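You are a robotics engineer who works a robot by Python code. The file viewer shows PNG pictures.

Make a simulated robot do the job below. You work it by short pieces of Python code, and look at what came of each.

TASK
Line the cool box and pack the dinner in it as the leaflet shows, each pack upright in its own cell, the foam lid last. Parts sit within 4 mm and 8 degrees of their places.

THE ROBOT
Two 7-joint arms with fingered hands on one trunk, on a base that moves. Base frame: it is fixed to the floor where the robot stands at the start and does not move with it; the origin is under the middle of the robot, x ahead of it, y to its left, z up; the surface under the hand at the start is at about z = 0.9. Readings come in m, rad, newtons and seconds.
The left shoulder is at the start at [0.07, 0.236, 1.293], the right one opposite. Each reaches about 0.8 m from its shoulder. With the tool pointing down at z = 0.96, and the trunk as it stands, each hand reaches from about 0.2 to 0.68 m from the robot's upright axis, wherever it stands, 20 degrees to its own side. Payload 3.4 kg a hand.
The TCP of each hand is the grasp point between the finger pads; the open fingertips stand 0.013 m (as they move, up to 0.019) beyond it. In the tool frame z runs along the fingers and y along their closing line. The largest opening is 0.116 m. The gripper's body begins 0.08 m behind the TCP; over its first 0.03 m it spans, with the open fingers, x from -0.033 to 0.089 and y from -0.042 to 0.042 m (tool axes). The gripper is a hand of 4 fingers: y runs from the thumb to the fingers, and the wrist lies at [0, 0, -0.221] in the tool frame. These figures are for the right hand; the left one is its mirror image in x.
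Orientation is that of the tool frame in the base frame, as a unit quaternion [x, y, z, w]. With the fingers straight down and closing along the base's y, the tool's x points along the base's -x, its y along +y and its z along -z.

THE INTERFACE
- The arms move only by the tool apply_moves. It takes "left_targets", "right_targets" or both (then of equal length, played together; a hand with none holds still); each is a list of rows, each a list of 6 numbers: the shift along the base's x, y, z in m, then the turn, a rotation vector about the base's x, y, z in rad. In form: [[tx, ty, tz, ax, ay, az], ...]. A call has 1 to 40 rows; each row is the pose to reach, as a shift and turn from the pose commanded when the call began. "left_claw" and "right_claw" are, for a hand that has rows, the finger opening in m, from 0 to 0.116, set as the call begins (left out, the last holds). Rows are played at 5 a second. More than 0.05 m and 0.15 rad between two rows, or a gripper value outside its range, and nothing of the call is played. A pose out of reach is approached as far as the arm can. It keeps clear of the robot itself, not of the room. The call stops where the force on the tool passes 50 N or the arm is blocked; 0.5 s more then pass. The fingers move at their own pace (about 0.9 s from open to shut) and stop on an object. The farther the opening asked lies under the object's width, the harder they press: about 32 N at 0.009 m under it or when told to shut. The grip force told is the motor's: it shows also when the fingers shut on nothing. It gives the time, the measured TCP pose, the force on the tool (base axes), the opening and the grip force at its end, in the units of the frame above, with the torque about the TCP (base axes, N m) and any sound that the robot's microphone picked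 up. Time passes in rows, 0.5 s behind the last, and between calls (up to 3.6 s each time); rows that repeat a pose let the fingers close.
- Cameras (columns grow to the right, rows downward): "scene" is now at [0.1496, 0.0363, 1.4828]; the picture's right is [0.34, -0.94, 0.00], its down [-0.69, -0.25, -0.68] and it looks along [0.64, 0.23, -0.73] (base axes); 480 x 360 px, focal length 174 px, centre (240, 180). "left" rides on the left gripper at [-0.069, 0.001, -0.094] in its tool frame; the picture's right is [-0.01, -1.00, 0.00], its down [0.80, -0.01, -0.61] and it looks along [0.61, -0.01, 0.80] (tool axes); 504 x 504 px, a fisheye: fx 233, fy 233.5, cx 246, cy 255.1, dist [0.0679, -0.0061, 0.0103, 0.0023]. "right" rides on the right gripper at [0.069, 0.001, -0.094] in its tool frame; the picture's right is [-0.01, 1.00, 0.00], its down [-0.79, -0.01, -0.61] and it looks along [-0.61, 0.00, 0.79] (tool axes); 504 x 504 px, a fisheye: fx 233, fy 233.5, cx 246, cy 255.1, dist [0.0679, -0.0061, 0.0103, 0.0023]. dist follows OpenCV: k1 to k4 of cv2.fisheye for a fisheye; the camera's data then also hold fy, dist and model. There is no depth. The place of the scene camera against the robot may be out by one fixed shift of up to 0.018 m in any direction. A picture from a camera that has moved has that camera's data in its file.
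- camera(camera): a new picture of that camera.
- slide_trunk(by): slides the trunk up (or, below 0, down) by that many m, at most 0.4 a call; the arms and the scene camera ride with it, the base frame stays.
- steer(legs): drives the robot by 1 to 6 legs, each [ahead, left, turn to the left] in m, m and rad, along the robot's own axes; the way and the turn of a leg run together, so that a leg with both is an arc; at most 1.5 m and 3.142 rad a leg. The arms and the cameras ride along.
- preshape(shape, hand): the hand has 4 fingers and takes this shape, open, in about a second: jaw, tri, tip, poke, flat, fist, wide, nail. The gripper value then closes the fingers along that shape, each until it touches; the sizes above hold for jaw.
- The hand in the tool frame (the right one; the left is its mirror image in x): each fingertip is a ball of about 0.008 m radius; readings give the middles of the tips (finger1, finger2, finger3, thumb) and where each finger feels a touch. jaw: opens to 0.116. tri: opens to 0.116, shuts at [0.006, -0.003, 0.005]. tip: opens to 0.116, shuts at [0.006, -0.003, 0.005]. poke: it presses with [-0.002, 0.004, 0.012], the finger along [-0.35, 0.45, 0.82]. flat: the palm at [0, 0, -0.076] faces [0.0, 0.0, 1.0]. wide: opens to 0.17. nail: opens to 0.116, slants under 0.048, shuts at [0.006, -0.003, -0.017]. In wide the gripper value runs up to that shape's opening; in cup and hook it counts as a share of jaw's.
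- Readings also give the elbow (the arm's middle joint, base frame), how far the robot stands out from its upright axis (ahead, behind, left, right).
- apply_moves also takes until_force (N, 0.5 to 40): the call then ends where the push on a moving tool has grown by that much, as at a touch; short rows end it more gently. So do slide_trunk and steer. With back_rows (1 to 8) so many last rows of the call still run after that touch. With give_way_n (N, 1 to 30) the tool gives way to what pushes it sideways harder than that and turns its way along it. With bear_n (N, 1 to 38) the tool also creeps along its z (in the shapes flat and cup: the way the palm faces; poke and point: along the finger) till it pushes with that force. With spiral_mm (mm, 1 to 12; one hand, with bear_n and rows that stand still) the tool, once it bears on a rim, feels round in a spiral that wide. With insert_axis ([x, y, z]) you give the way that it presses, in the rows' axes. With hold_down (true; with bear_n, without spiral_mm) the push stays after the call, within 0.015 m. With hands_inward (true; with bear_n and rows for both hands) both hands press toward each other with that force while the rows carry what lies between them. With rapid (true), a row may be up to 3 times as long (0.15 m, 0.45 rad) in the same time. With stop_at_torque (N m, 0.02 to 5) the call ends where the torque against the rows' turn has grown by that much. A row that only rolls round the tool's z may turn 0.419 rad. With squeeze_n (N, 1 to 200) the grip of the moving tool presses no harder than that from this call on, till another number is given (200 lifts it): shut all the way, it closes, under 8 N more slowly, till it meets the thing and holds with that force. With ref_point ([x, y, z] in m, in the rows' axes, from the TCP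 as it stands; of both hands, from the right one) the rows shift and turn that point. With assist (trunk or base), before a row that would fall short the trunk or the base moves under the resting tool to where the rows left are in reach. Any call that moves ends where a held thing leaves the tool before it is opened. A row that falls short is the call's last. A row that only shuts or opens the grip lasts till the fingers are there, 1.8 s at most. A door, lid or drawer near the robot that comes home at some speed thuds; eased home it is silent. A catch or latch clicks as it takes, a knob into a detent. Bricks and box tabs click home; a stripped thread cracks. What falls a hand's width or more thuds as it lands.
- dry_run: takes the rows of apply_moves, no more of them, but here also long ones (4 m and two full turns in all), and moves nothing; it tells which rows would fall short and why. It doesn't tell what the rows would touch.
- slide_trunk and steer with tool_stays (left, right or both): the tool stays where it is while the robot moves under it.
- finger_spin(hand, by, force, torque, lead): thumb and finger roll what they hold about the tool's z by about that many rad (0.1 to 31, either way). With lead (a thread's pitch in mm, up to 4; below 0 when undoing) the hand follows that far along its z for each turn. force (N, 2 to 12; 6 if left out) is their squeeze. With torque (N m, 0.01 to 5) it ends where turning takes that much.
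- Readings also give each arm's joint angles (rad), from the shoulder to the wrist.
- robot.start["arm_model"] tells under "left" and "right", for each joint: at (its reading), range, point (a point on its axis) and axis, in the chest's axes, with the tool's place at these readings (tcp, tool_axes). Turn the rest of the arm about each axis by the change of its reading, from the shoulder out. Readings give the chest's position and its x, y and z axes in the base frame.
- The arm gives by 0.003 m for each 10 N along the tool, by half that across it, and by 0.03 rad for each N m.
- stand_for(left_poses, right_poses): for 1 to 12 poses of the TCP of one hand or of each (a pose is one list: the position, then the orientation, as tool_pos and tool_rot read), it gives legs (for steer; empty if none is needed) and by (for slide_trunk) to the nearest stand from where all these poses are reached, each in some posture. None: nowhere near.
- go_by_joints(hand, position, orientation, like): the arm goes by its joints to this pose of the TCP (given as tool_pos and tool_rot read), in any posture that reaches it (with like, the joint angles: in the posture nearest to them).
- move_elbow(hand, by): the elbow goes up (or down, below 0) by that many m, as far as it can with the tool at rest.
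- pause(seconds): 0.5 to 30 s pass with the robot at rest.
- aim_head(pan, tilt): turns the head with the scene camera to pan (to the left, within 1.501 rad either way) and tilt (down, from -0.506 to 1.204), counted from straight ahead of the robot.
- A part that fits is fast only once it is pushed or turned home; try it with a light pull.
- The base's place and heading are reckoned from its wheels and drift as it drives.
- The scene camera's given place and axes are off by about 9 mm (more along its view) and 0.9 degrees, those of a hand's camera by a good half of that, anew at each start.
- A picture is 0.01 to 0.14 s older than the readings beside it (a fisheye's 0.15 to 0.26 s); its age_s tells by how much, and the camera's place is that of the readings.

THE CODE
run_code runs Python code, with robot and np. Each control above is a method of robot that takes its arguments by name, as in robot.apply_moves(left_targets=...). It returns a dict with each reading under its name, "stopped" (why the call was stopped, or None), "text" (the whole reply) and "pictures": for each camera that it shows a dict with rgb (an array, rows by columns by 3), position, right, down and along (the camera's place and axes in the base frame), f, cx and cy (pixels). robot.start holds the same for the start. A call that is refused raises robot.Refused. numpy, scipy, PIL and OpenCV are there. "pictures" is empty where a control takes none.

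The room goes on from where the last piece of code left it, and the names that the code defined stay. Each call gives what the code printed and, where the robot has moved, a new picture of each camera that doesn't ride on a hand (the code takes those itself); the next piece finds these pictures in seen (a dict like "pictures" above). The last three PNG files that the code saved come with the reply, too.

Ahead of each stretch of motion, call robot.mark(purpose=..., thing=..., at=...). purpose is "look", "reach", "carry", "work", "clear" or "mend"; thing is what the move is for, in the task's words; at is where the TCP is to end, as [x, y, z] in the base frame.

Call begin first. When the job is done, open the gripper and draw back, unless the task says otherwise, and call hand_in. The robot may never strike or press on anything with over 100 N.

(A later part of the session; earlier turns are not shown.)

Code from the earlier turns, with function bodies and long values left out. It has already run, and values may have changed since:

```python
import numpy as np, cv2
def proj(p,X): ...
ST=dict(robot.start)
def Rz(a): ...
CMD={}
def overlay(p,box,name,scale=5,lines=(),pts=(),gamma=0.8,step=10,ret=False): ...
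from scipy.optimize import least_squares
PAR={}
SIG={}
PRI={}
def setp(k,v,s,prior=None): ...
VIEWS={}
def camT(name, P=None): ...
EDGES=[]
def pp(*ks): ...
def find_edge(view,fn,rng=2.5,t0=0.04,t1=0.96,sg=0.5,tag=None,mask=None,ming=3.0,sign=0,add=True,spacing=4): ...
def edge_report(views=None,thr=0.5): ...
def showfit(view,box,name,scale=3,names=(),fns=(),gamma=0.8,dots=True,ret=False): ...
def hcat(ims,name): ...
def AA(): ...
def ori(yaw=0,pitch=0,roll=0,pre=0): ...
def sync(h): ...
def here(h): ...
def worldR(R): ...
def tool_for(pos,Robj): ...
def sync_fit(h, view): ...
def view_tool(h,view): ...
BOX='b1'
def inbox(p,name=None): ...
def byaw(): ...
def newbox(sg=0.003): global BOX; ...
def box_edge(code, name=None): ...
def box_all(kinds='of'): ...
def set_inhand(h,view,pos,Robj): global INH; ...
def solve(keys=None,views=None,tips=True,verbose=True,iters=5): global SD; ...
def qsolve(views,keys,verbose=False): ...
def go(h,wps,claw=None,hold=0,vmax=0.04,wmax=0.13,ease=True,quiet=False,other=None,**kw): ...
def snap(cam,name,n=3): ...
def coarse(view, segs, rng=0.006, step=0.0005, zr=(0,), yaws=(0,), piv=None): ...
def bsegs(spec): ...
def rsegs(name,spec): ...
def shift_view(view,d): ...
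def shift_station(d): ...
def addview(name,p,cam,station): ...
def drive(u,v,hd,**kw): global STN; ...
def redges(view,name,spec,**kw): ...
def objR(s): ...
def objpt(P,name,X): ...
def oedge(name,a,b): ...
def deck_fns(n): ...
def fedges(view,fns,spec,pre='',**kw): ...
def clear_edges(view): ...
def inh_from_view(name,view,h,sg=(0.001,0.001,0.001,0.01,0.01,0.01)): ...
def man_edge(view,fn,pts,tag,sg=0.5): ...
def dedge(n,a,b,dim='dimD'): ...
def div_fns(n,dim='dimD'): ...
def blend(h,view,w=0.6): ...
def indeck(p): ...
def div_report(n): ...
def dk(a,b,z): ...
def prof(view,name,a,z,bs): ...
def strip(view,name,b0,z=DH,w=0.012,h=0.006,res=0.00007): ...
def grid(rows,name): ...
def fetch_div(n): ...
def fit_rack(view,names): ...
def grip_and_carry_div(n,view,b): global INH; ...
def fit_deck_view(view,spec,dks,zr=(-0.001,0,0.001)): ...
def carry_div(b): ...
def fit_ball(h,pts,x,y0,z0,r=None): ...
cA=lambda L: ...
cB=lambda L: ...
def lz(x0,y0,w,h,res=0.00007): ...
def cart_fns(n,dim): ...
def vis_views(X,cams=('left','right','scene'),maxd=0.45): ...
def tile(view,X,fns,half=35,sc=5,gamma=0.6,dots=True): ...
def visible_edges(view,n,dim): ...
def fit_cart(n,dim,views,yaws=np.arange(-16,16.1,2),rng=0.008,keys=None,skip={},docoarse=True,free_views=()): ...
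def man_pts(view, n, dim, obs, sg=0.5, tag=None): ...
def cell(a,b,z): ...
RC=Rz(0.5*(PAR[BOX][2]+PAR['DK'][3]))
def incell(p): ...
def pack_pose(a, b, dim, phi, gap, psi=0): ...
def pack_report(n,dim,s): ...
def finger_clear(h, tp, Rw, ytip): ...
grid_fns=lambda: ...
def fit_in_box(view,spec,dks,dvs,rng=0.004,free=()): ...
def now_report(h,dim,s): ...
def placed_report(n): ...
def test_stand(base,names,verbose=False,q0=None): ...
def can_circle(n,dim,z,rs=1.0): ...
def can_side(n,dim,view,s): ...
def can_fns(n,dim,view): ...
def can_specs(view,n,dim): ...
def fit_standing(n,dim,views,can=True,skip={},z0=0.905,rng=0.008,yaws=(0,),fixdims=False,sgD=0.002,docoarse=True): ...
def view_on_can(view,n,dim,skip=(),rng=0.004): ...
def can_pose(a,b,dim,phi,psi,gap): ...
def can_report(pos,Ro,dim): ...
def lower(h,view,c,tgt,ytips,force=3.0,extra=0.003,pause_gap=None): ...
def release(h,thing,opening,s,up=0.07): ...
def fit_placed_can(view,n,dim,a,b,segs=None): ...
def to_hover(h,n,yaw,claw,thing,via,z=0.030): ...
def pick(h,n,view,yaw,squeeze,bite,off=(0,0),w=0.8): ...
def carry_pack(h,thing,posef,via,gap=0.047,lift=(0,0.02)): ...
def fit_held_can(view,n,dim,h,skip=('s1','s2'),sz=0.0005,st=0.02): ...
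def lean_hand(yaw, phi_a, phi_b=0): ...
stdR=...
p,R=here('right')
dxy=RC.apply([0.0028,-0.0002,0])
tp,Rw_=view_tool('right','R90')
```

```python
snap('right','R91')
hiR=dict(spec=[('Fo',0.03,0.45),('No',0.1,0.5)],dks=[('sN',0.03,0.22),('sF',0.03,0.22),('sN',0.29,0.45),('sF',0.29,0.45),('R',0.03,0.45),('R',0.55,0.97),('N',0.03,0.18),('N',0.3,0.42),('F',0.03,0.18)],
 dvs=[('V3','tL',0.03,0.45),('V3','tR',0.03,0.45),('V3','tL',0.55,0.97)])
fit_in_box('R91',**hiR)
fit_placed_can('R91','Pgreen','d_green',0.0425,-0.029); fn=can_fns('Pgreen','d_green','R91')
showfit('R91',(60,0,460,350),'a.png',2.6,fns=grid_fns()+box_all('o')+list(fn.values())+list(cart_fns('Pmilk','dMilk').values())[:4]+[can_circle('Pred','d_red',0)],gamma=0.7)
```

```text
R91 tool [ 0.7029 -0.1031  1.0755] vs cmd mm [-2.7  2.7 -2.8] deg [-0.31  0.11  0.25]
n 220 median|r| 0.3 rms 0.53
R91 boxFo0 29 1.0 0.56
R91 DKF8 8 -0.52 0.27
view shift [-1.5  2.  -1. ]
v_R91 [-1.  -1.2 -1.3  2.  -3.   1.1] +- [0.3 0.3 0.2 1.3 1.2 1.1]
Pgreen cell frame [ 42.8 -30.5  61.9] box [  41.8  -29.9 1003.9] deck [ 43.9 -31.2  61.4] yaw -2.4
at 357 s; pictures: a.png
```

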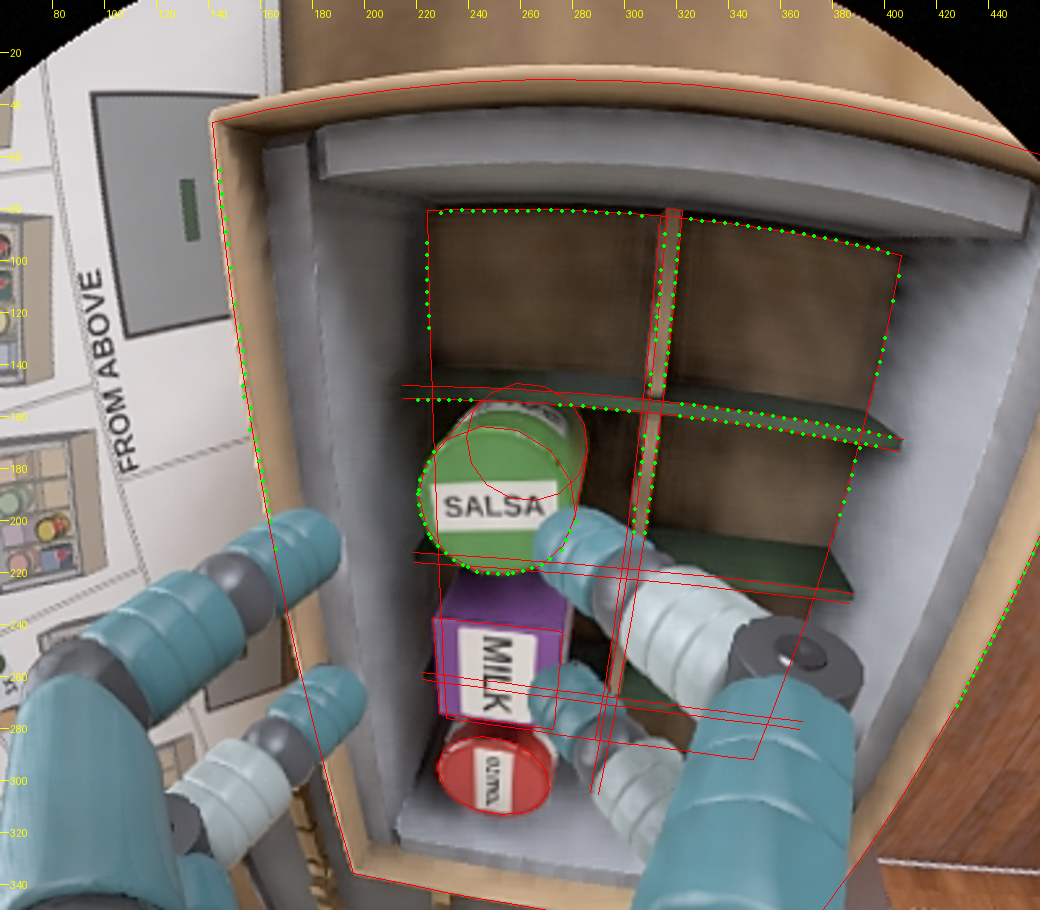

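```python
snap('scene','S91')
grid([[showfit('R91',(130,10,400,70),'',4.4,fns=box_all('oi'),names=['WR'],gamma=0.7,ret=True,dots=False)],[showfit('R87',(110,10,380,70),'',4.4,fns=box_all('oi'),names=['WR'],gamma=0.7,ret=True,dots=False)],[showfit('R80',(150,225,420,290),'',4.4,fns=box_all('oi'),names=['WL'],gamma=0.7,ret=True,dots=False)]],'a.png')
hcat([showfit(v,(60,170,200,270),'',5,fns=box_all('ob'),gamma=0.7,ret=True,dots=False) for v in ('S91',)],'b.png')
```

```text
at 357 s; pictures: a.png, b.png
```

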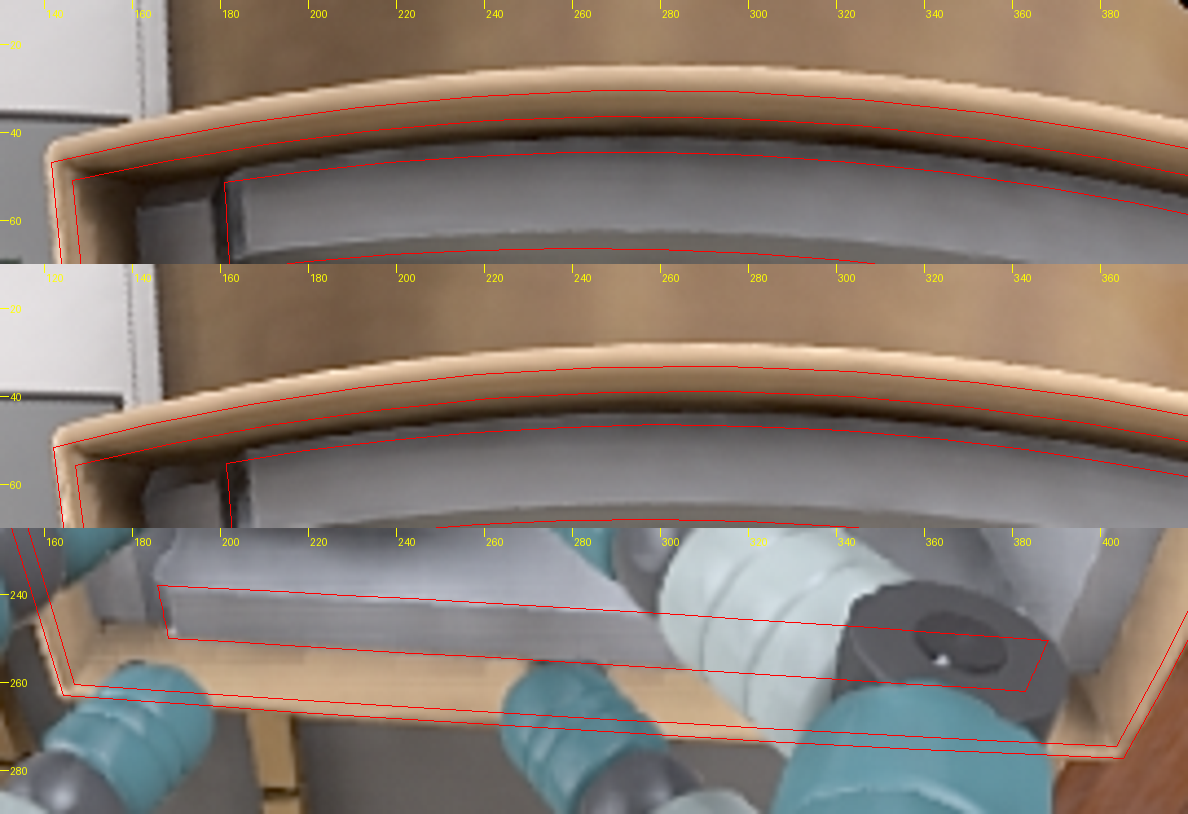

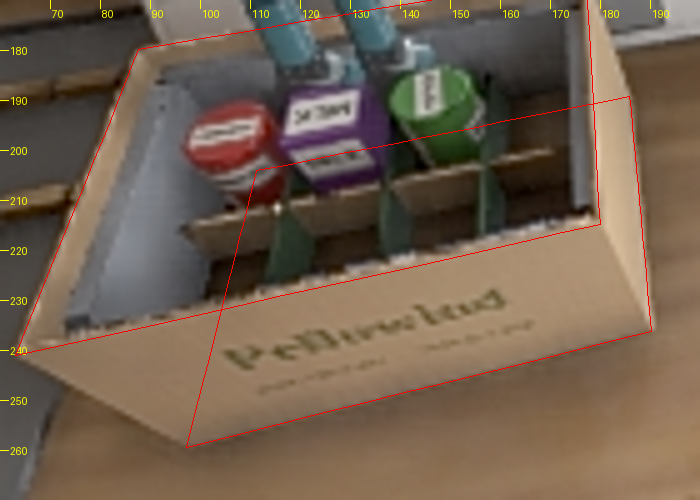

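```python
oldBOX=BOX; newbox(); b_=PAR[BOX].copy()
vs=['R87','R91','R80','R78']
for v in vs: EDGES[:]=[e for e in EDGES if not(e['view']==v and str(e['tag']).startswith('box'))]
PAR[BOX]=b_+[0.0,-0.0026,0]
for v in ('R87','R91'): find_edge(v,box_edge('Ro'),t0=0.25,t1=0.93,tag='boxRo',rng=1.5)
PAR[BOX]=b_+[0.0,-0.0010,0]
for v in ('R80','R78'): find_edge(v,box_edge('Lo'),t0=0.6 if v=='R80' else 0.03,t1=0.85 if v=='R80' else 0.12,tag='boxLo',rng=1.5)
for v in ('R87','R91'): find_edge(v,box_edge('Lo'),t0=0.55,t1=0.95,tag='boxLo',rng=1.5)
PAR[BOX]=b_+[0.0007,0,0]
for v,(a,b) in dict(R87=(0.03,0.45),R91=(0.03,0.45),R80=(0.3,0.8),R78=(0.35,0.8)).items(): find_edge(v,box_edge('Fo'),t0=a,t1=b,tag='boxFo',rng=1.5)
PAR[BOX]=b_.copy()
for v,(a,b) in dict(R87=(0.1,0.5),R91=(0.15,0.5),R80=(0.5,0.95),R78=(0.55,0.95)).items(): find_edge(v,box_edge('No'),t0=a,t1=b,tag='boxNo',rng=1.5)
qsolve(vs,[BOX],True); edge_report(vs); pp(BOX,oldBOX,*['v_'+v for v in vs]); print('deck in box',(1000*inbox(PAR['DK'][:3])).round(1),np.degrees(PAR['DK'][3])-byaw())
grid([[showfit('R91',(130,10,400,70),'',4.4,fns=box_all('o'),gamma=0.7,ret=True)],[showfit('R91',(130,290,400,350),'',4.4,fns=box_all('o'),gamma=0.7,ret=True)],[showfit('R80',(150,225,420,290),'',4.4,fns=box_all('o'),gamma=0.7,ret=True)]],'a.png')
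```

```text
n 1317 median|r| 0.26 rms 1.29
R78 DKN9 7 0.54 0.15
R78 DKF10 8 -0.56 0.47
R78 dv0 13 0.32 1.45
R78 dv1 12 -3.27 0.27
R78 dv2 19 0.03 1.46
R78 HC_t2 4 3.39 0.53
R78 HC_t0 4 1.17 0.43
R80 Pred_t3 5 0.52 0.04
R87 DKR5 19 0.67 0.15
R87 Pgreen_t0 5 4.62 0.51
R87 Pgreen_t1 5 4.04 0.2
R87 Pgreen_t2 5 2.48 0.66
R87 Pgreen_t3 5 0.1 0.71
R87 Pgreen_t4 5 -2.69 0.81
R87 Pgreen_t5 3 -2.9 1.0
R87 PmilktR0.03 4 -0.71 0.17
R87 PmilkN 6 -0.63 0.34
R91 DKR5 19 0.6 0.23
R91 Pgreen_t4 5 0.51 0.25
R80 boxLo 13 1.71 0.46
R78 boxLo 4 1.62 0.17
b4 [664.4 -80.1  40.1] +- [0.1 0.1 0.9]
b3 [663.7 -77.9  42.6] +- 
v_R87 [ 0.4 -1.3 -0.5  3.5 -2.5  1.8] +- [0.2 0.2 0.1 1.  1.1 0.9]
v_R91 [-0.9 -1.1 -0.3  4.1 -2.5  1.6] +- [0.2 0.2 0.1 1.  1.1 0.9]
v_R80 [-0.6 -1.5  0.   0.4 -4.6  1.8] +- [0.2 0.2 0.1 1.1 0.9 0.8]
v_R78 [-1.  -0.6 -1.1  1.3 -5.   1.6] +- [0.1 0.2 0.1 1.1 0.9 0.5]
deck in box [ -2.4   3.6 942.4] -0.13960123319454
at 357 s; pictures: a.png
```

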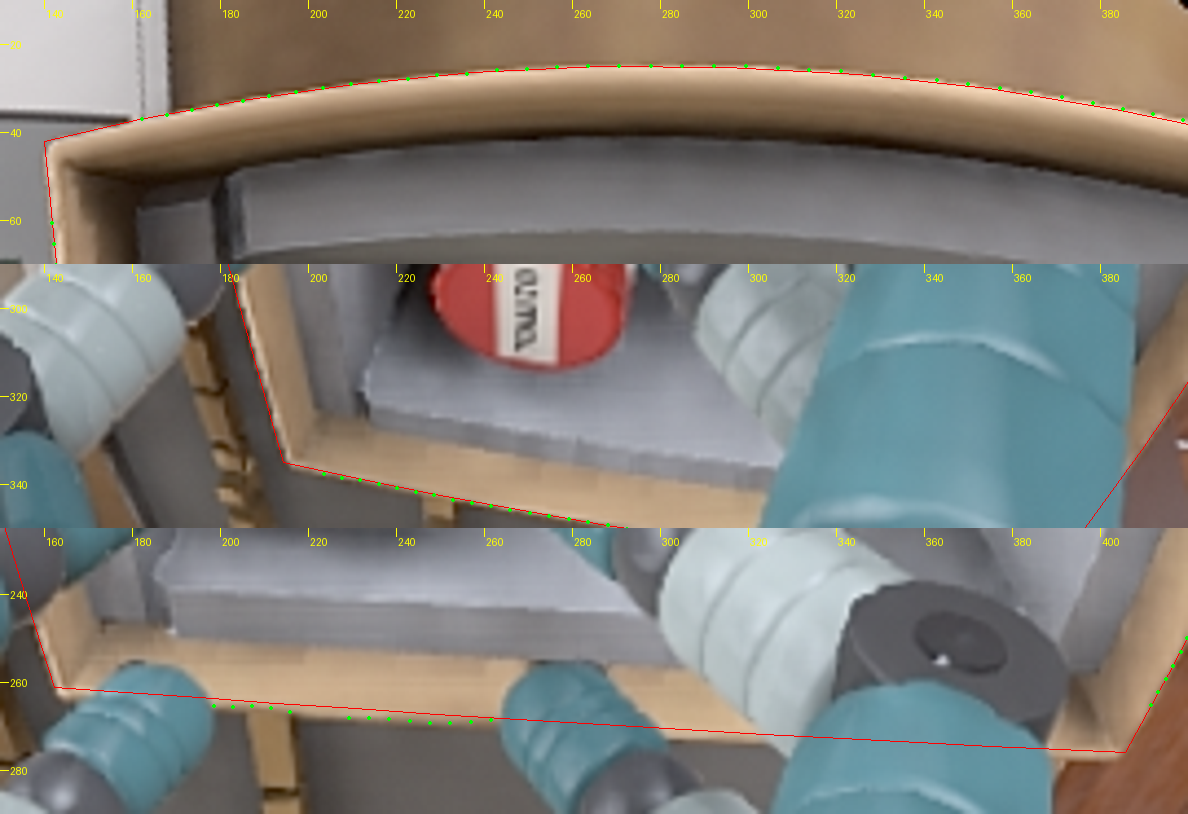

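```python
BOX='b3'
new=[]
for e in EDGES:
    if e['view'] in vs and str(e['tag']).startswith('box'): e['fn']=box_edge(e['tag'][3:5],'b3')
    if (e['view']=='R78' and (str(e['tag']).startswith('dv') or str(e['tag']).startswith('HC'))) or (e['view']=='R79' and str(e['tag']).startswith('dv')) or (e['view'] in('R87','R88') and str(e['tag']).startswith('Pgreen')): continue
    new.append(e)
EDGES[:]=new; del PAR['b4']
allv=['L54','L55','L59','L60','L63','L64','L70','L71','L73','R74','R78','R79','R80','R86','R87','R88','R89','R90','R91']
save_=dict(PAR)
for v in allv: SIG['v_'+v]=np.r_[SIG['v_'+v][:3],[0.003]*3]
setp('DK',PAR['DK'],[0.003,0.003,0.002,0.01,0.003,0.003])
solve(keys=['v_'+v for v in allv]+['DK','V1','V2','V3','Pmilk','Pred','Pgreen','cam_right','cam_left'],views=allv,tips=False)
edge_report(allv,0.6); print('deck in box',(1000*inbox(PAR['DK'][:3])).round(1),np.degrees(PAR['DK'][3:]))
for k in ('cam_right','cam_left'): print(k,(1000*save_[k]).round(1),(1000*PAR[k]).round(1),(1000*SIG[k]).round(1))
for v in allv: print(v,(1000*PAR['v_'+v]).round(1))
```

```text
n 4558 median|r| 0.25 rms 0.62
L54 boxNo3 6 -0.15 0.85
L54 DKL3 4 -0.72 0.22
L54 DKsN10 8 -0.0 1.07
L54 m2 11 1.22 0.56
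L55 DKL2 13 -0.35 0.92
L55 DKsN4 6 1.02 0.67
L59 DKL3 16 -0.71 0.35
L63 DKL4 18 -0.89 0.24
L70 DKF4 3 -0.69 0.36
L73 boxFo0 34 0.65 0.28
R87 DKR5 19 0.73 0.14
R87 PmilkN 6 -0.62 0.34
L73 PmilktR0.03 4 -0.79 0.06
L73 PmilktR0.83 4 -0.87 0.14
R89 DKsF3 4 0.13 1.12
R90 Pg3_t5 6 -0.07 1.21
R91 DKR5 19 0.69 0.2
R87 boxRo 39 -2.93 0.18
R91 boxRo 40 -3.0 0.29
R87 boxLo 17 -0.69 0.17
R91 boxLo 17 -0.72 0.12
R80 boxFo 27 -0.73 0.2
R78 boxFo 23 -0.66 0.17
deck in box [ -2.1   2.  942.9] [ 2.29200839 -0.24145295  0.22220323]
cam_right [ 8.3 -1.1 -0.8 -5.9  4.7 -4. ] [ 7.7 -1.7 -1.3 -3.1  2.2 -0.3] [5. 5. 5. 8. 8. 8.]
cam_left [ 2.8 -1.7 -4.7  2.9 -8.8  0.5] [ 2.7 -1.2 -5.3  2.6 -6.6 -0.8] [5. 5. 5. 8. 8. 8.]
L54 [ 2.  -0.2 -0.3  0.1 -2.8 -2. ]
L55 [-0.3  0.  -0.7  0.  -0.4 -2.8]
L59 [ 0.1 -0.4  0.2 -1.2 -1.1 -2.6]
L60 [-0.6  0.6  0.   1.1  0.4 -1.4]
L63 [ 0.8  0.2  0.3 -3.  -0.6  0.1]
L64 [-1.  -0.3 -0.3  2.6  4.  -0.2]
L70 [-0.4 -0.1 -0.4 -1.3  0.9  2.3]
L71 [-0.5  0.5 -0.5 -1.6 -1.   4.1]
L73 [-0.  -0.3  1.4  3.6 -0.3  2.5]
R74 [ 0.9 -0.   1.  -4.2  1.7 -4.5]
R78 [-0.8 -0.1 -0.3 -1.9 -0.1  0.9]
R79 [-0.5  0.3  0.4 -2.4 -2.   1.6]
R80 [-0.2 -1.1  0.4 -5.3 -0.7 -0.1]
R86 [ 0.6 -0.1 -0.9  2.5 -1.2  0.6]
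R87 [ 0.9  0.1  0.7  2.2  1.1 -1. ]
R88 [ 0.1 -0.1 -1.2  0.2 -0.8  0.6]
R89 [ 0.2  0.2 -0.   3.   0.6  1.6]
R90 [-0.4  0.6 -1.   3.4 -0.1  2.2]
R91 [-0.4  0.2  0.8  2.2  1.6 -1.9]
at 357 s; pictures: none, as the robot has not moved
```

```python
PAR.update(save_)
for v in ('R87','R91'): EDGES[:]=[e for e in EDGES if not(e['view']==v and e['tag']=='boxRo')]
setp('d_orange',[0.042,0.042,0.065],[0.002]*3); PAR['orange']=np.array([0.9058,-0.620,0.970,np.radians(3.5),0,0])
CMD.pop('right',None); sync('right')
r=to_hover('right','orange',93.5,0.054,'noodle carton',[(0.76,-0.33,1.085)],z=0.032)
```

```text
17 rows: every row is in reach
right fingertips at the last pose, as now bent (base frame): [[1.043, -0.273, 1.0], [1.027, -0.238, 1.0], [1.074, -0.216, 1.001], [1.091, -0.251, 0.999]]
right err mm [2.1 0.9 1.3] deg [ 0.39 -0.14 -0.28]
t 361.2 stopped: no
right T [ 0.9079 -0.6191  1.0033] F [ 0.   0.1 -0.3] M [ 0.02 -0.03 -0.01] open 0.0537 grip 0.1 q [ 1.13  1.52 -1.22  0.86 -1.52  1.48  0.06]
at 361 s; pictures: scene
```

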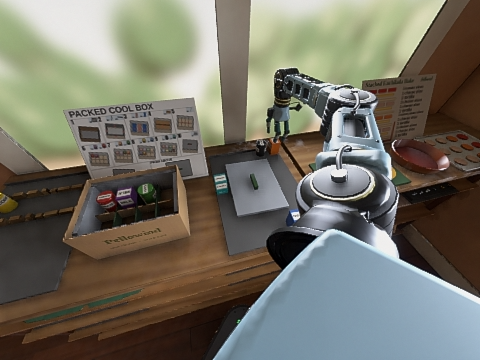

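```python
snap('right','R92')
fn=cart_fns('orange','d_orange')
showfit('R92',(0,60,504,400),'a.png',2.2,fns=list(fn.values())+list(can_fns('black','d_black','R92').values()),names=['lid'],gamma=0.9)
overlay(VIEWS['R92']['p'],(175,150,295,270),'b.png',7,gamma=1.0)
```

```text
R92 tool [ 0.9086 -0.6193  1.0033] vs cmd mm [2.8 0.7 1.3] deg [ 0.18 -0.2  -0.27]
at 361 s; pictures: a.png, b.png
```

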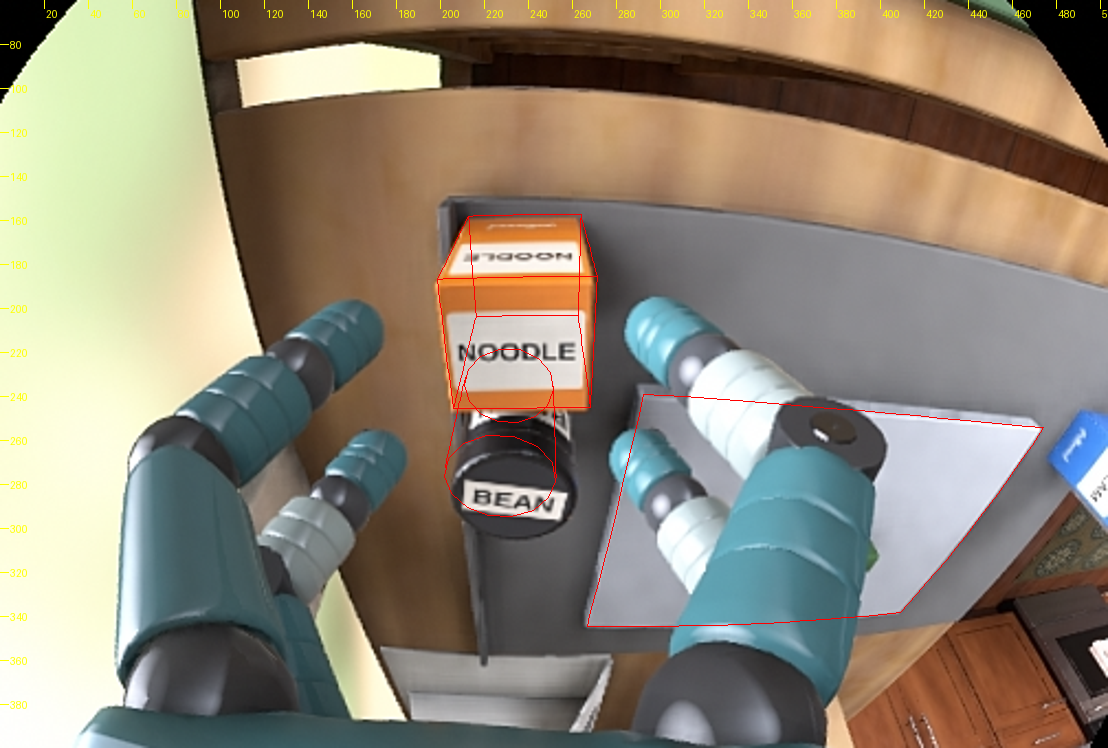

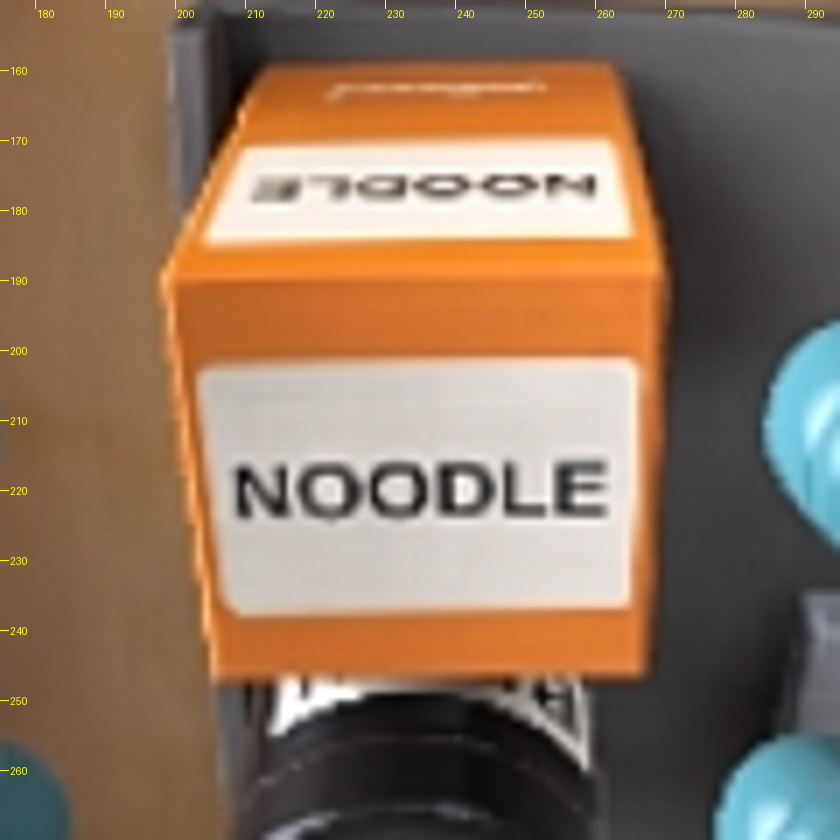

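```python
def fit_cart_pts(view,n,dim,obs,z0=0.905,free_dims=True):
    K=np.array(list(obs),float); px=np.array(list(obs.values()),float); C=camT(view); x0=np.r_[PAR[n][:2],PAR[n][3],PAR[dim]]
    def put(x): PAR[dim]=x[3:6].copy(); PAR[n]=np.array([x[0],x[1],z0+x[5],x[2],0,0])
    def res(x): put(x); return np.r_[((proj(C,objpt(PAR,n,K*PAR[dim]*[0.5,0.5,-1]))-px)/0.5).ravel(),(x-x0)/np.array([0.01,0.01,0.3,0.0007,0.0007,0.002])]
    s=least_squares(res,x0,x_scale=[0.001,0.001,0.02,0.001,0.001,0.001]); put(s.x); PRI[n]=PAR[n].copy(); PRI[dim]=PAR[dim].copy()
    h=VIEWS[view]['cam']; tp,Rw=view_tool(h,view)
    print(n,(1000*PAR[n][:3]).round(1),'yaw',np.degrees(s.x[2]).round(1),'dims',(1000*PAR[dim]).round(1),'max res px',(0.5*np.abs(s.fun[:-6]).max()).round(2),'in tool',(1000*Rw.inv().apply(PAR[n][:3]-tp)).round(1))
fit_cart_pts('R92','orange','d_orange',{(1,-1,0):(197.8,189.8),(-1,-1,0):(270.3,188.8),(1,1,0):(205.2,247.2),(-1,1,0):(267.4,246.6),(1,-1,1):(212.2,159.2),(-1,-1,1):(262.6,158.8)})
PAR['black']=np.array([0.9045,-0.556,0.966,0,0,0]); PAR['d_black']=np.array([0.044,0.044,0.061])
fit_standing('black','d_black',['R92','R81'],skip={'R92':['b0','b1','s1','s2'],'R81':['t2','t3','t4','t5','s1','s2','t0','t1']},rng=0.005)
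grid([[tile('R92',PAR['orange'][:3]+[0,0.02,-0.01],list(fn.values())+list(can_fns('black','d_black','R92').values()),85,4.5,0.7),tile('R81',PAR['black'][:3]-[0,0,0.02],list(can_fns('black','d_black','R81').values()),45,8.5,0.6)]],'a.png')
```

```text
orange [ 906.5 -619.2  971.2] yaw 3.6 dims [41.7 41.2 66.2] max res px 0.47 in tool [-0.1  2.3 32.1]
black [ 907.2 -559.1  971.6] yaw -0.0 dims [40.9 40.9 66.6] res 1.09
at 361 s; pictures: a.png
```

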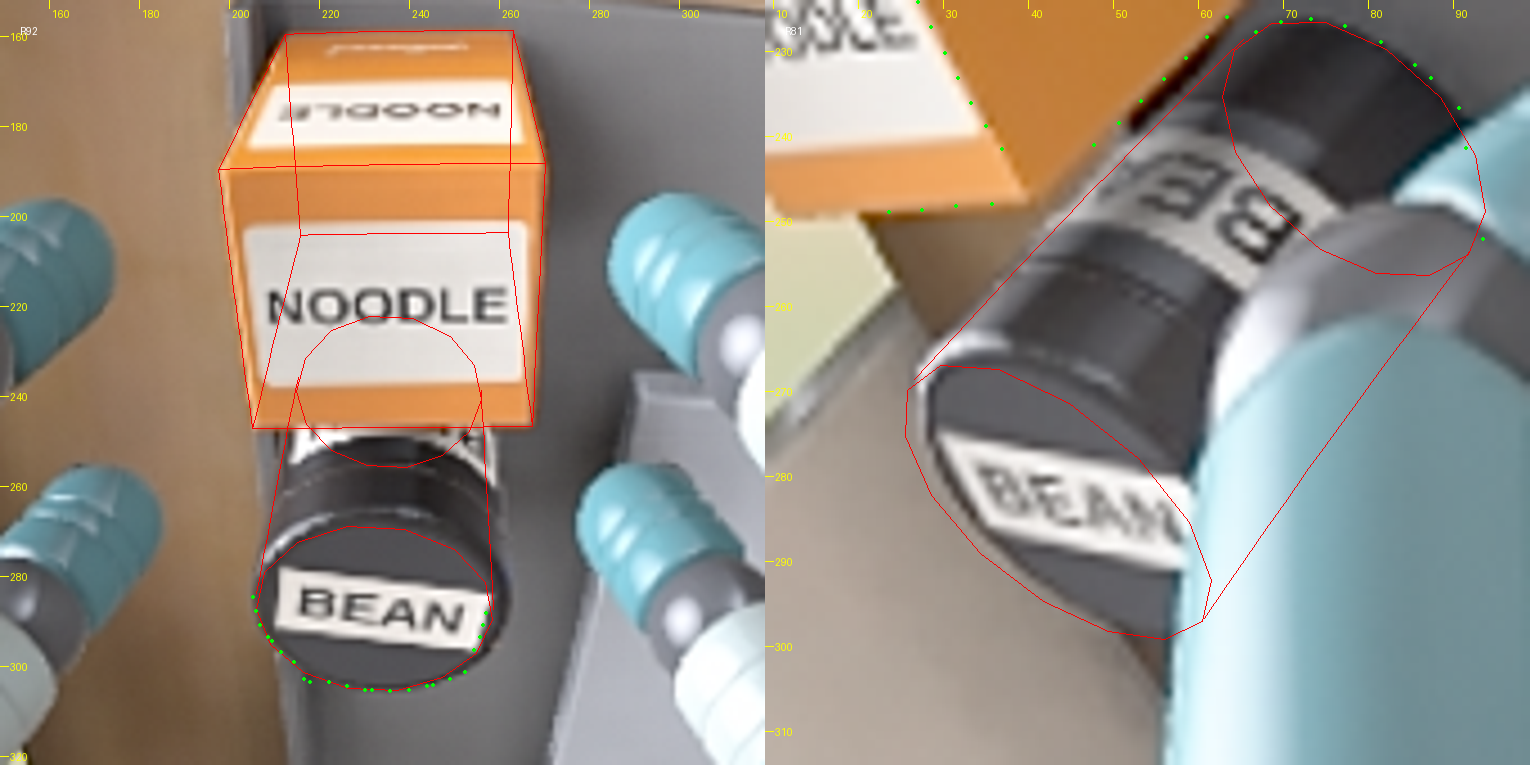

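```python
blend('right','R92',0.8)
Rg=ori(90+np.degrees(PAR['orange'][3])); g=np.r_[PAR['orange'][:2]+[0.0005,-0.0007],PAR['orange'][2]-0.0068+0.005]
r=go('right',[(g+[0,0,0.02],Rg,0.007),(g,Rg,0.007)],hold=1)
```

```text
right err mm [-1.4 -2.5 -0.6] deg [0.28 0.2  0.07]
t 362.7 stopped: no
right T [ 0.9055 -0.6224  0.9688] F [ 0.3 -0.6  0.1] M [ 0.02 -0.01  0.  ] open 0.0537 grip 0.1 q [ 1.06  1.5  -1.26  0.83 -1.45  1.4   0.03]
at 363 s; pictures: scene
```

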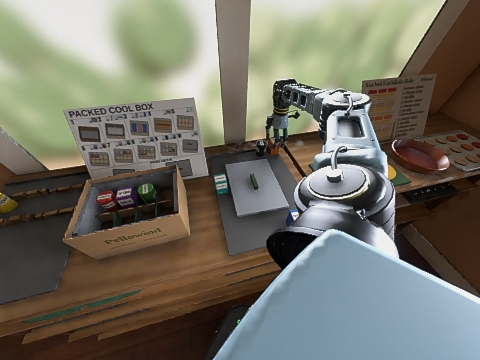

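```python
snap('right','R93')
def view_on_cart(view,n,dim,segs,rng=0.003,show=True):
    f=cart_fns(n,dim); d=coarse(view,[(f[k],a,b) for k,a,b in segs],rng=rng,step=0.0003,zr=(-0.001,0,0.001)); shift_view(view,d)
    for it in range(2):
        for i,(k,a,b) in enumerate(segs): find_edge(view,f[k],t0=a,t1=b,tag=n+'_'+k+str(i),rng=1.5,ming=2,spacing=3)
        qsolve([view],[],it==1)
    h=VIEWS[view]['cam']; tp,Rw=view_tool(h,view); print('tool',tp.round(4),'cmd',here(h)[0].round(4),'in tool',(1000*Rw.inv().apply(PAR[n][:3]-tp)).round(1))
    if show: grid([[tile(view,PAR[n][:3]-[0,0,0.01],list(f.values()),85,5,0.8)]],'a.png')
view_on_cart('R93','orange','d_orange',[('tL',0.1,0.9),('bR',0.1,0.9),('NR',0.1,0.9),('FR',0.1,0.9),('tN',0.03,0.17),('tN',0.83,0.97),('tF',0.03,0.17),('tF',0.83,0.97)])
```

```text
R93 tool [ 0.906  -0.6219  0.9693] vs cmd mm [-1.  -2.  -0.1] deg [0.22 0.11 0.15]
n 74 median|r| 0.17 rms 0.51
tool [ 0.9069 -0.6205  0.9707] cmd [ 0.907  -0.6199  0.9694] in tool [-1.3  0.3 -0.5]
at 363 s; pictures: a.png
```

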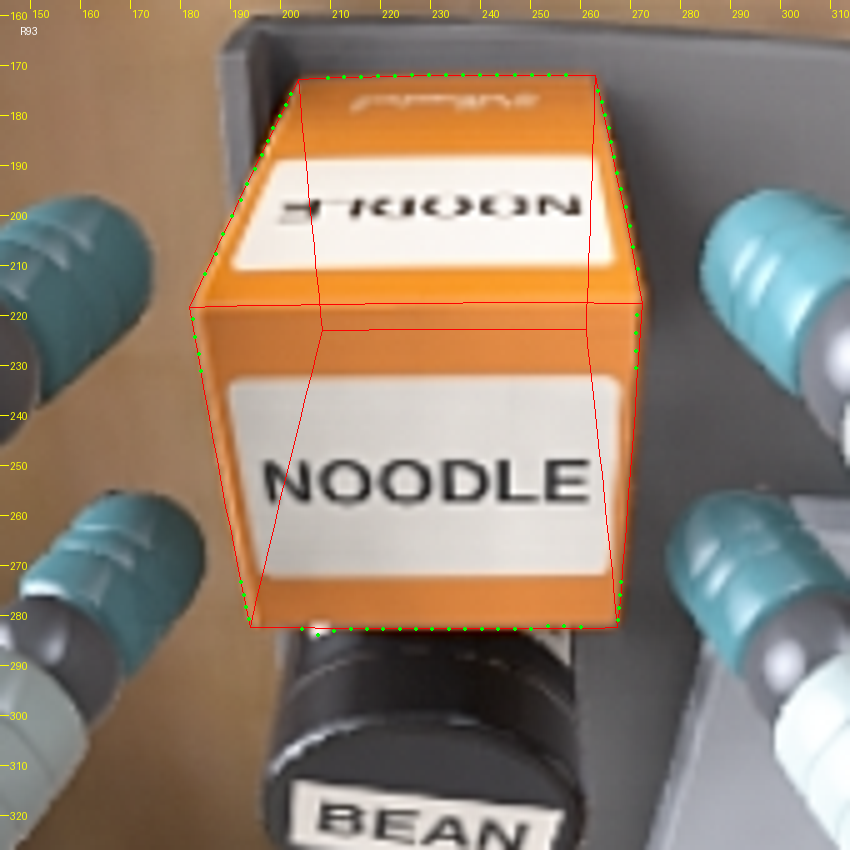

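```python
sync_fit('right','R93'); p,R=here('right')
r=go('right',[(p+[0,0.0008,-0.0014],R)],claw=0.0,hold=6,squeeze_n=14); print(ST['right_touch'],ST['right_fingertips'])
```

```text
right err mm [-1.3 -0.6 -0.8] deg [ 0.01  0.13 -0.08]
t 364.2 stopped: no
right T [ 0.9055 -0.6202  0.9685] F [-0.9  0.6  0.4] M [-0.03 -0.02  0.02] open 0.0361 grip 13.7 q [ 1.06  1.5  -1.27  0.84 -1.45  1.39  0.04]
[[0.0183, 0.0215, 0.0051], [-0.0181, 0.0204, 0.0046], [-0.0187, -0.0204, 0.0049], [0.0193, -0.0203, 0.0039]] [[0.0188, 0.0269, 0.0049], [-0.0187, 0.0258, 0.0057], [-0.0192, -0.0266, 0.0041], [0.0185, -0.0246, 0.0036]]
at 364 s; pictures: scene
```

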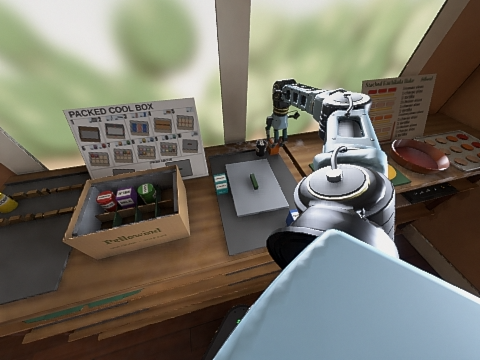

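```python
snap('right','R94')
view_on_cart('R94','orange','d_orange',[('tL',0.1,0.9),('bR',0.1,0.9),('NR',0.5,0.9),('FR',0.5,0.9),('tN',0.3,0.7),('tF',0.3,0.7)])
```

```text
R94 tool [ 0.9063 -0.6203  0.9685] vs cmd mm [-0.6 -0.6 -0.8] deg [-0.17  0.02  0.08]
n 54 median|r| 0.53 rms 0.87
tool [ 0.9073 -0.62    0.9695] cmd [ 0.9069 -0.6197  0.9693] in tool [-0.8  0.8 -1.7]
at 364 s; pictures: a.png
```

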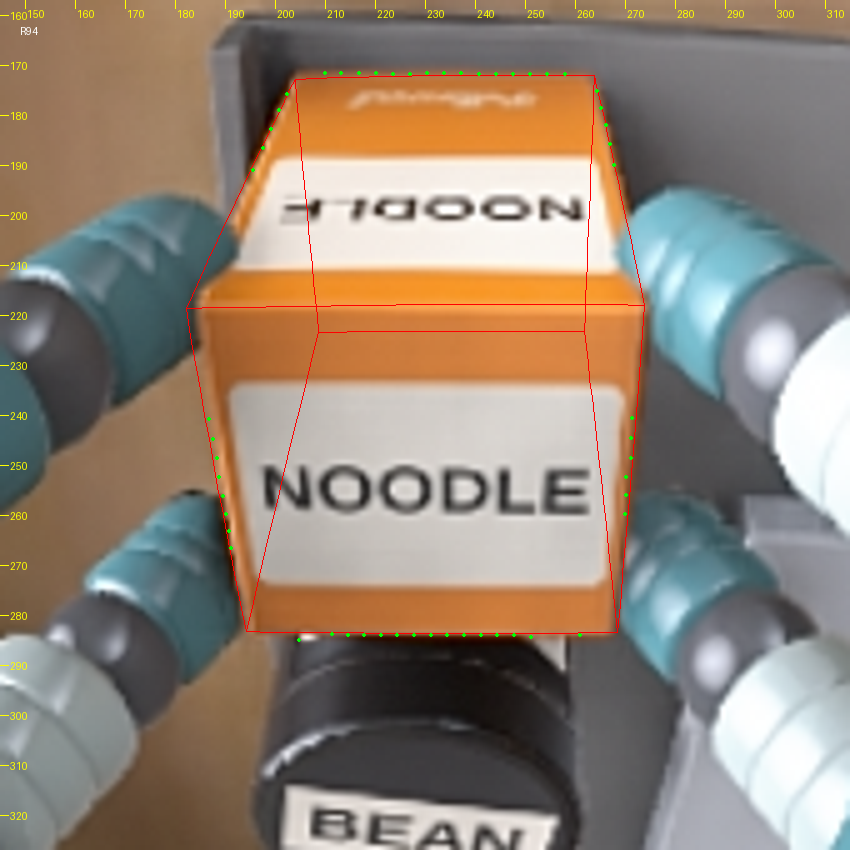

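```python
set_inhand('right','R94',PAR['orange'][:3],Rz(PAR['orange'][3]-np.radians(0.6)))
tgt=(0.0428,-0.087)
for phi in (6,7):
    tp,Rb_=tool_for(*pack_pose(*tgt,'d_orange',phi,0)); print(phi,[finger_clear('right',tp,worldR(Rb_),y) for y in (0.026,0.0305)])
r=carry_pack('right','noodle carton',lambda gp:pack_pose(*tgt,'d_orange',6.5,gp),[(0.79,-0.42,1.125)],lift=(-0.025,0.008))
```

```text
tool [ 0.9073 -0.62    0.9695] in hand [-0.8  0.8 -1.7]
6 [{'back': 4.8, 'right': 0.9}, {'back': 2.0, 'right': 0.8}]
7 [{'back': 6.5, 'right': 0.9}, {'back': 3.7, 'right': 0.8}]
21 rows: every row is in reach
right fingertips at the last pose, as now bent (base frame): [[0.683, 0.076, 0.998], [0.668, 0.11, 0.999], [0.715, 0.132, 1.005], [0.73, 0.097, 1.005]]
right err mm [-3.3 -0.9  1.2] deg [-0.29  0.15 -0.2 ]
t 369.4 stopped: no
right T [ 0.6991 -0.1644  1.0567] F [-0.2  0.4  0.1] M [ 0.01  0.02 -0.02] open 0.0353 grip 14.0 q [ 1.4   0.9  -1.3   1.74 -1.76  1.72  1.54]
[[0.0193, 0.0208, 0.0052], [-0.0185, 0.0214, 0.0054], [-0.0195, -0.0206, 0.0035], [0.0197, -0.0198, 0.0049]]
at 369 s; pictures: scene
```

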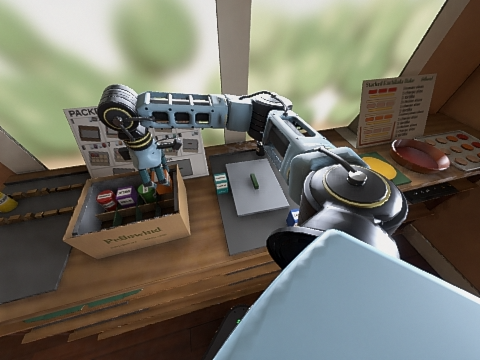

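```python
snap('right','R95')
inh_from_view('HO','R95','right',(0.002,0.002,0.001,0.03,0.02,0.03)); fn=cart_fns('HO','d_orange'); pack_report('HO','d_orange',1)
showfit('R95',(0,0,504,400),'a.png',2,fns=grid_fns()+box_all('o')+list(fn.values()),names=['WB','WR','WF'],gamma=0.8)
overlay(VIEWS['R95']['p'],(0,0,504,400),'b.png',2,step=20,gamma=0.8)
```

```text
R95 tool [ 0.6995 -0.1634  1.0557] vs cmd mm [-2.9  0.2  0.2] deg [-0.3   0.18 -0.24]
will stand at a 39.7 b -87.0, gap 47.2 mm, rot [-0.31 -6.3  -0.21]
at 369 s; pictures: a.png, b.png
```

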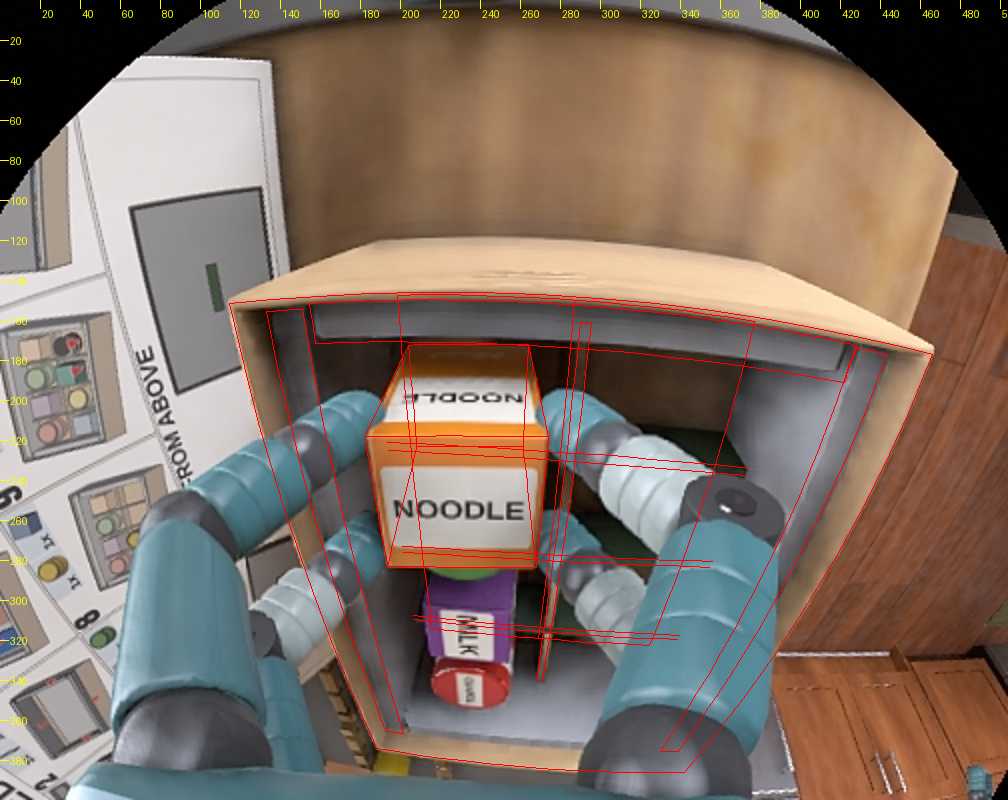

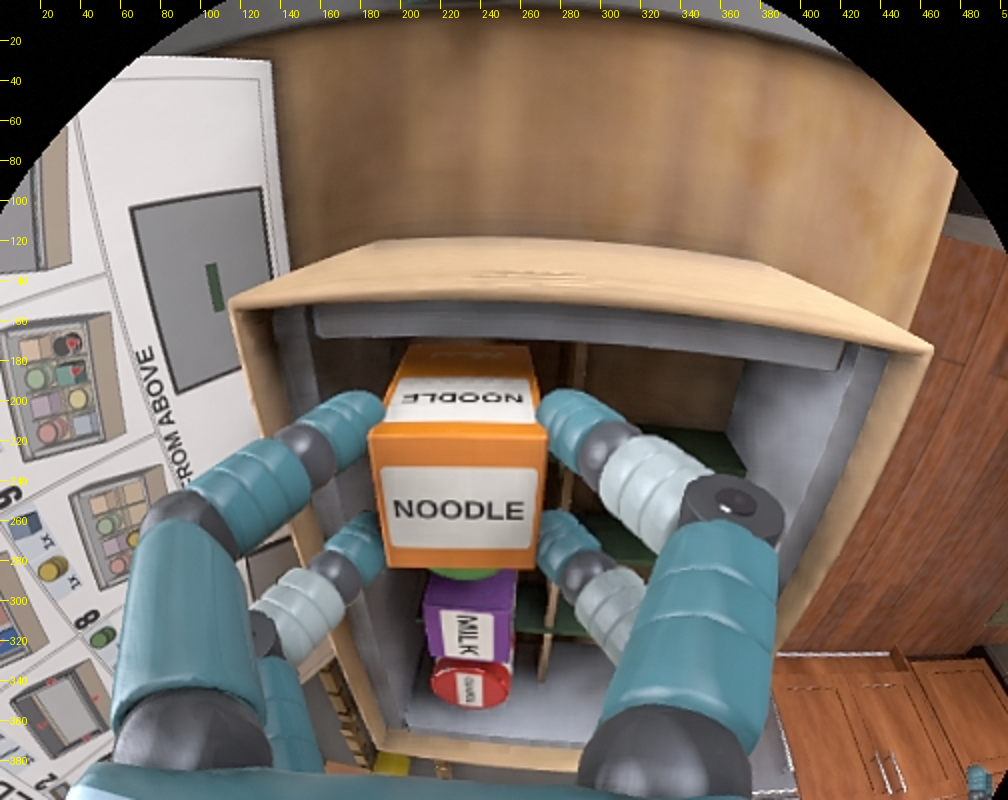

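```python
res={}
fit_in_box('R95',[],[('sN',0.03,0.15),('sF',0.03,0.15),('sN',0.55,0.72),('sF',0.55,0.72),('sN',0.78,0.97),('sF',0.78,0.97),('L',0.3,0.45),('N',0.1,0.17)],[('V3','tL',0.01,0.12),('V3','bR',0.02,0.2),('V1','tL',0.33,0.47),('V2','tL',0.08,0.2)],rng=0.003)
tpD=view_tool('right','R95')[0]; showfit('R95',(100,110,470,400),'b.png',2.8,fns=grid_fns()+box_all('oi')+[box_edge('Rb')],names=['WR'],gamma=0.6)
clear_edges('R95'); PAR['v_R95']=np.zeros(6)
fit_in_box('R95',[('Fo',0.02,0.17),('Fo',0.6,0.95),('No',0.02,0.5),('Ri',0.05,0.95),('Rb',0.05,0.95),('Lo',0.45,0.95),('VFR',0.1,0.9),('VNR',0.1,0.9)],[],[],rng=0.004)
tpB=view_tool('right','R95')[0]; print('tool by deck',tpD.round(4),'by box',tpB.round(4))
showfit('R95',(100,110,470,400),'a.png',2.8,fns=grid_fns()+box_all('oi')+[box_edge('Rb')],names=['WR'],gamma=0.6)
```

```text
n 51 median|r| 0.57 rms 0.92
R95 dv0 3 -0.83 0.5
view shift [ 0.  -1.5  2. ]
v_R95 [ 0.4 -1.1 -0.3  1.5 -1.9  2.3] +- [0.3 0.4 0.5 1.3 1.3 1.2]
n 178 median|r| 0.25 rms 0.46
R95 boxFo1 10 -0.83 0.11
view shift [ 0. -2.  0.]
v_R95 [-0.3  1.3  1.  -0.6 -0.5  1.2] +- [0.3 0.2 0.1 1.  1.3 1. ]
tool by deck [ 0.6994 -0.1646  1.0552] by box [ 0.6998 -0.1617  1.0557]
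at 369 s; pictures: b.png, a.png
```

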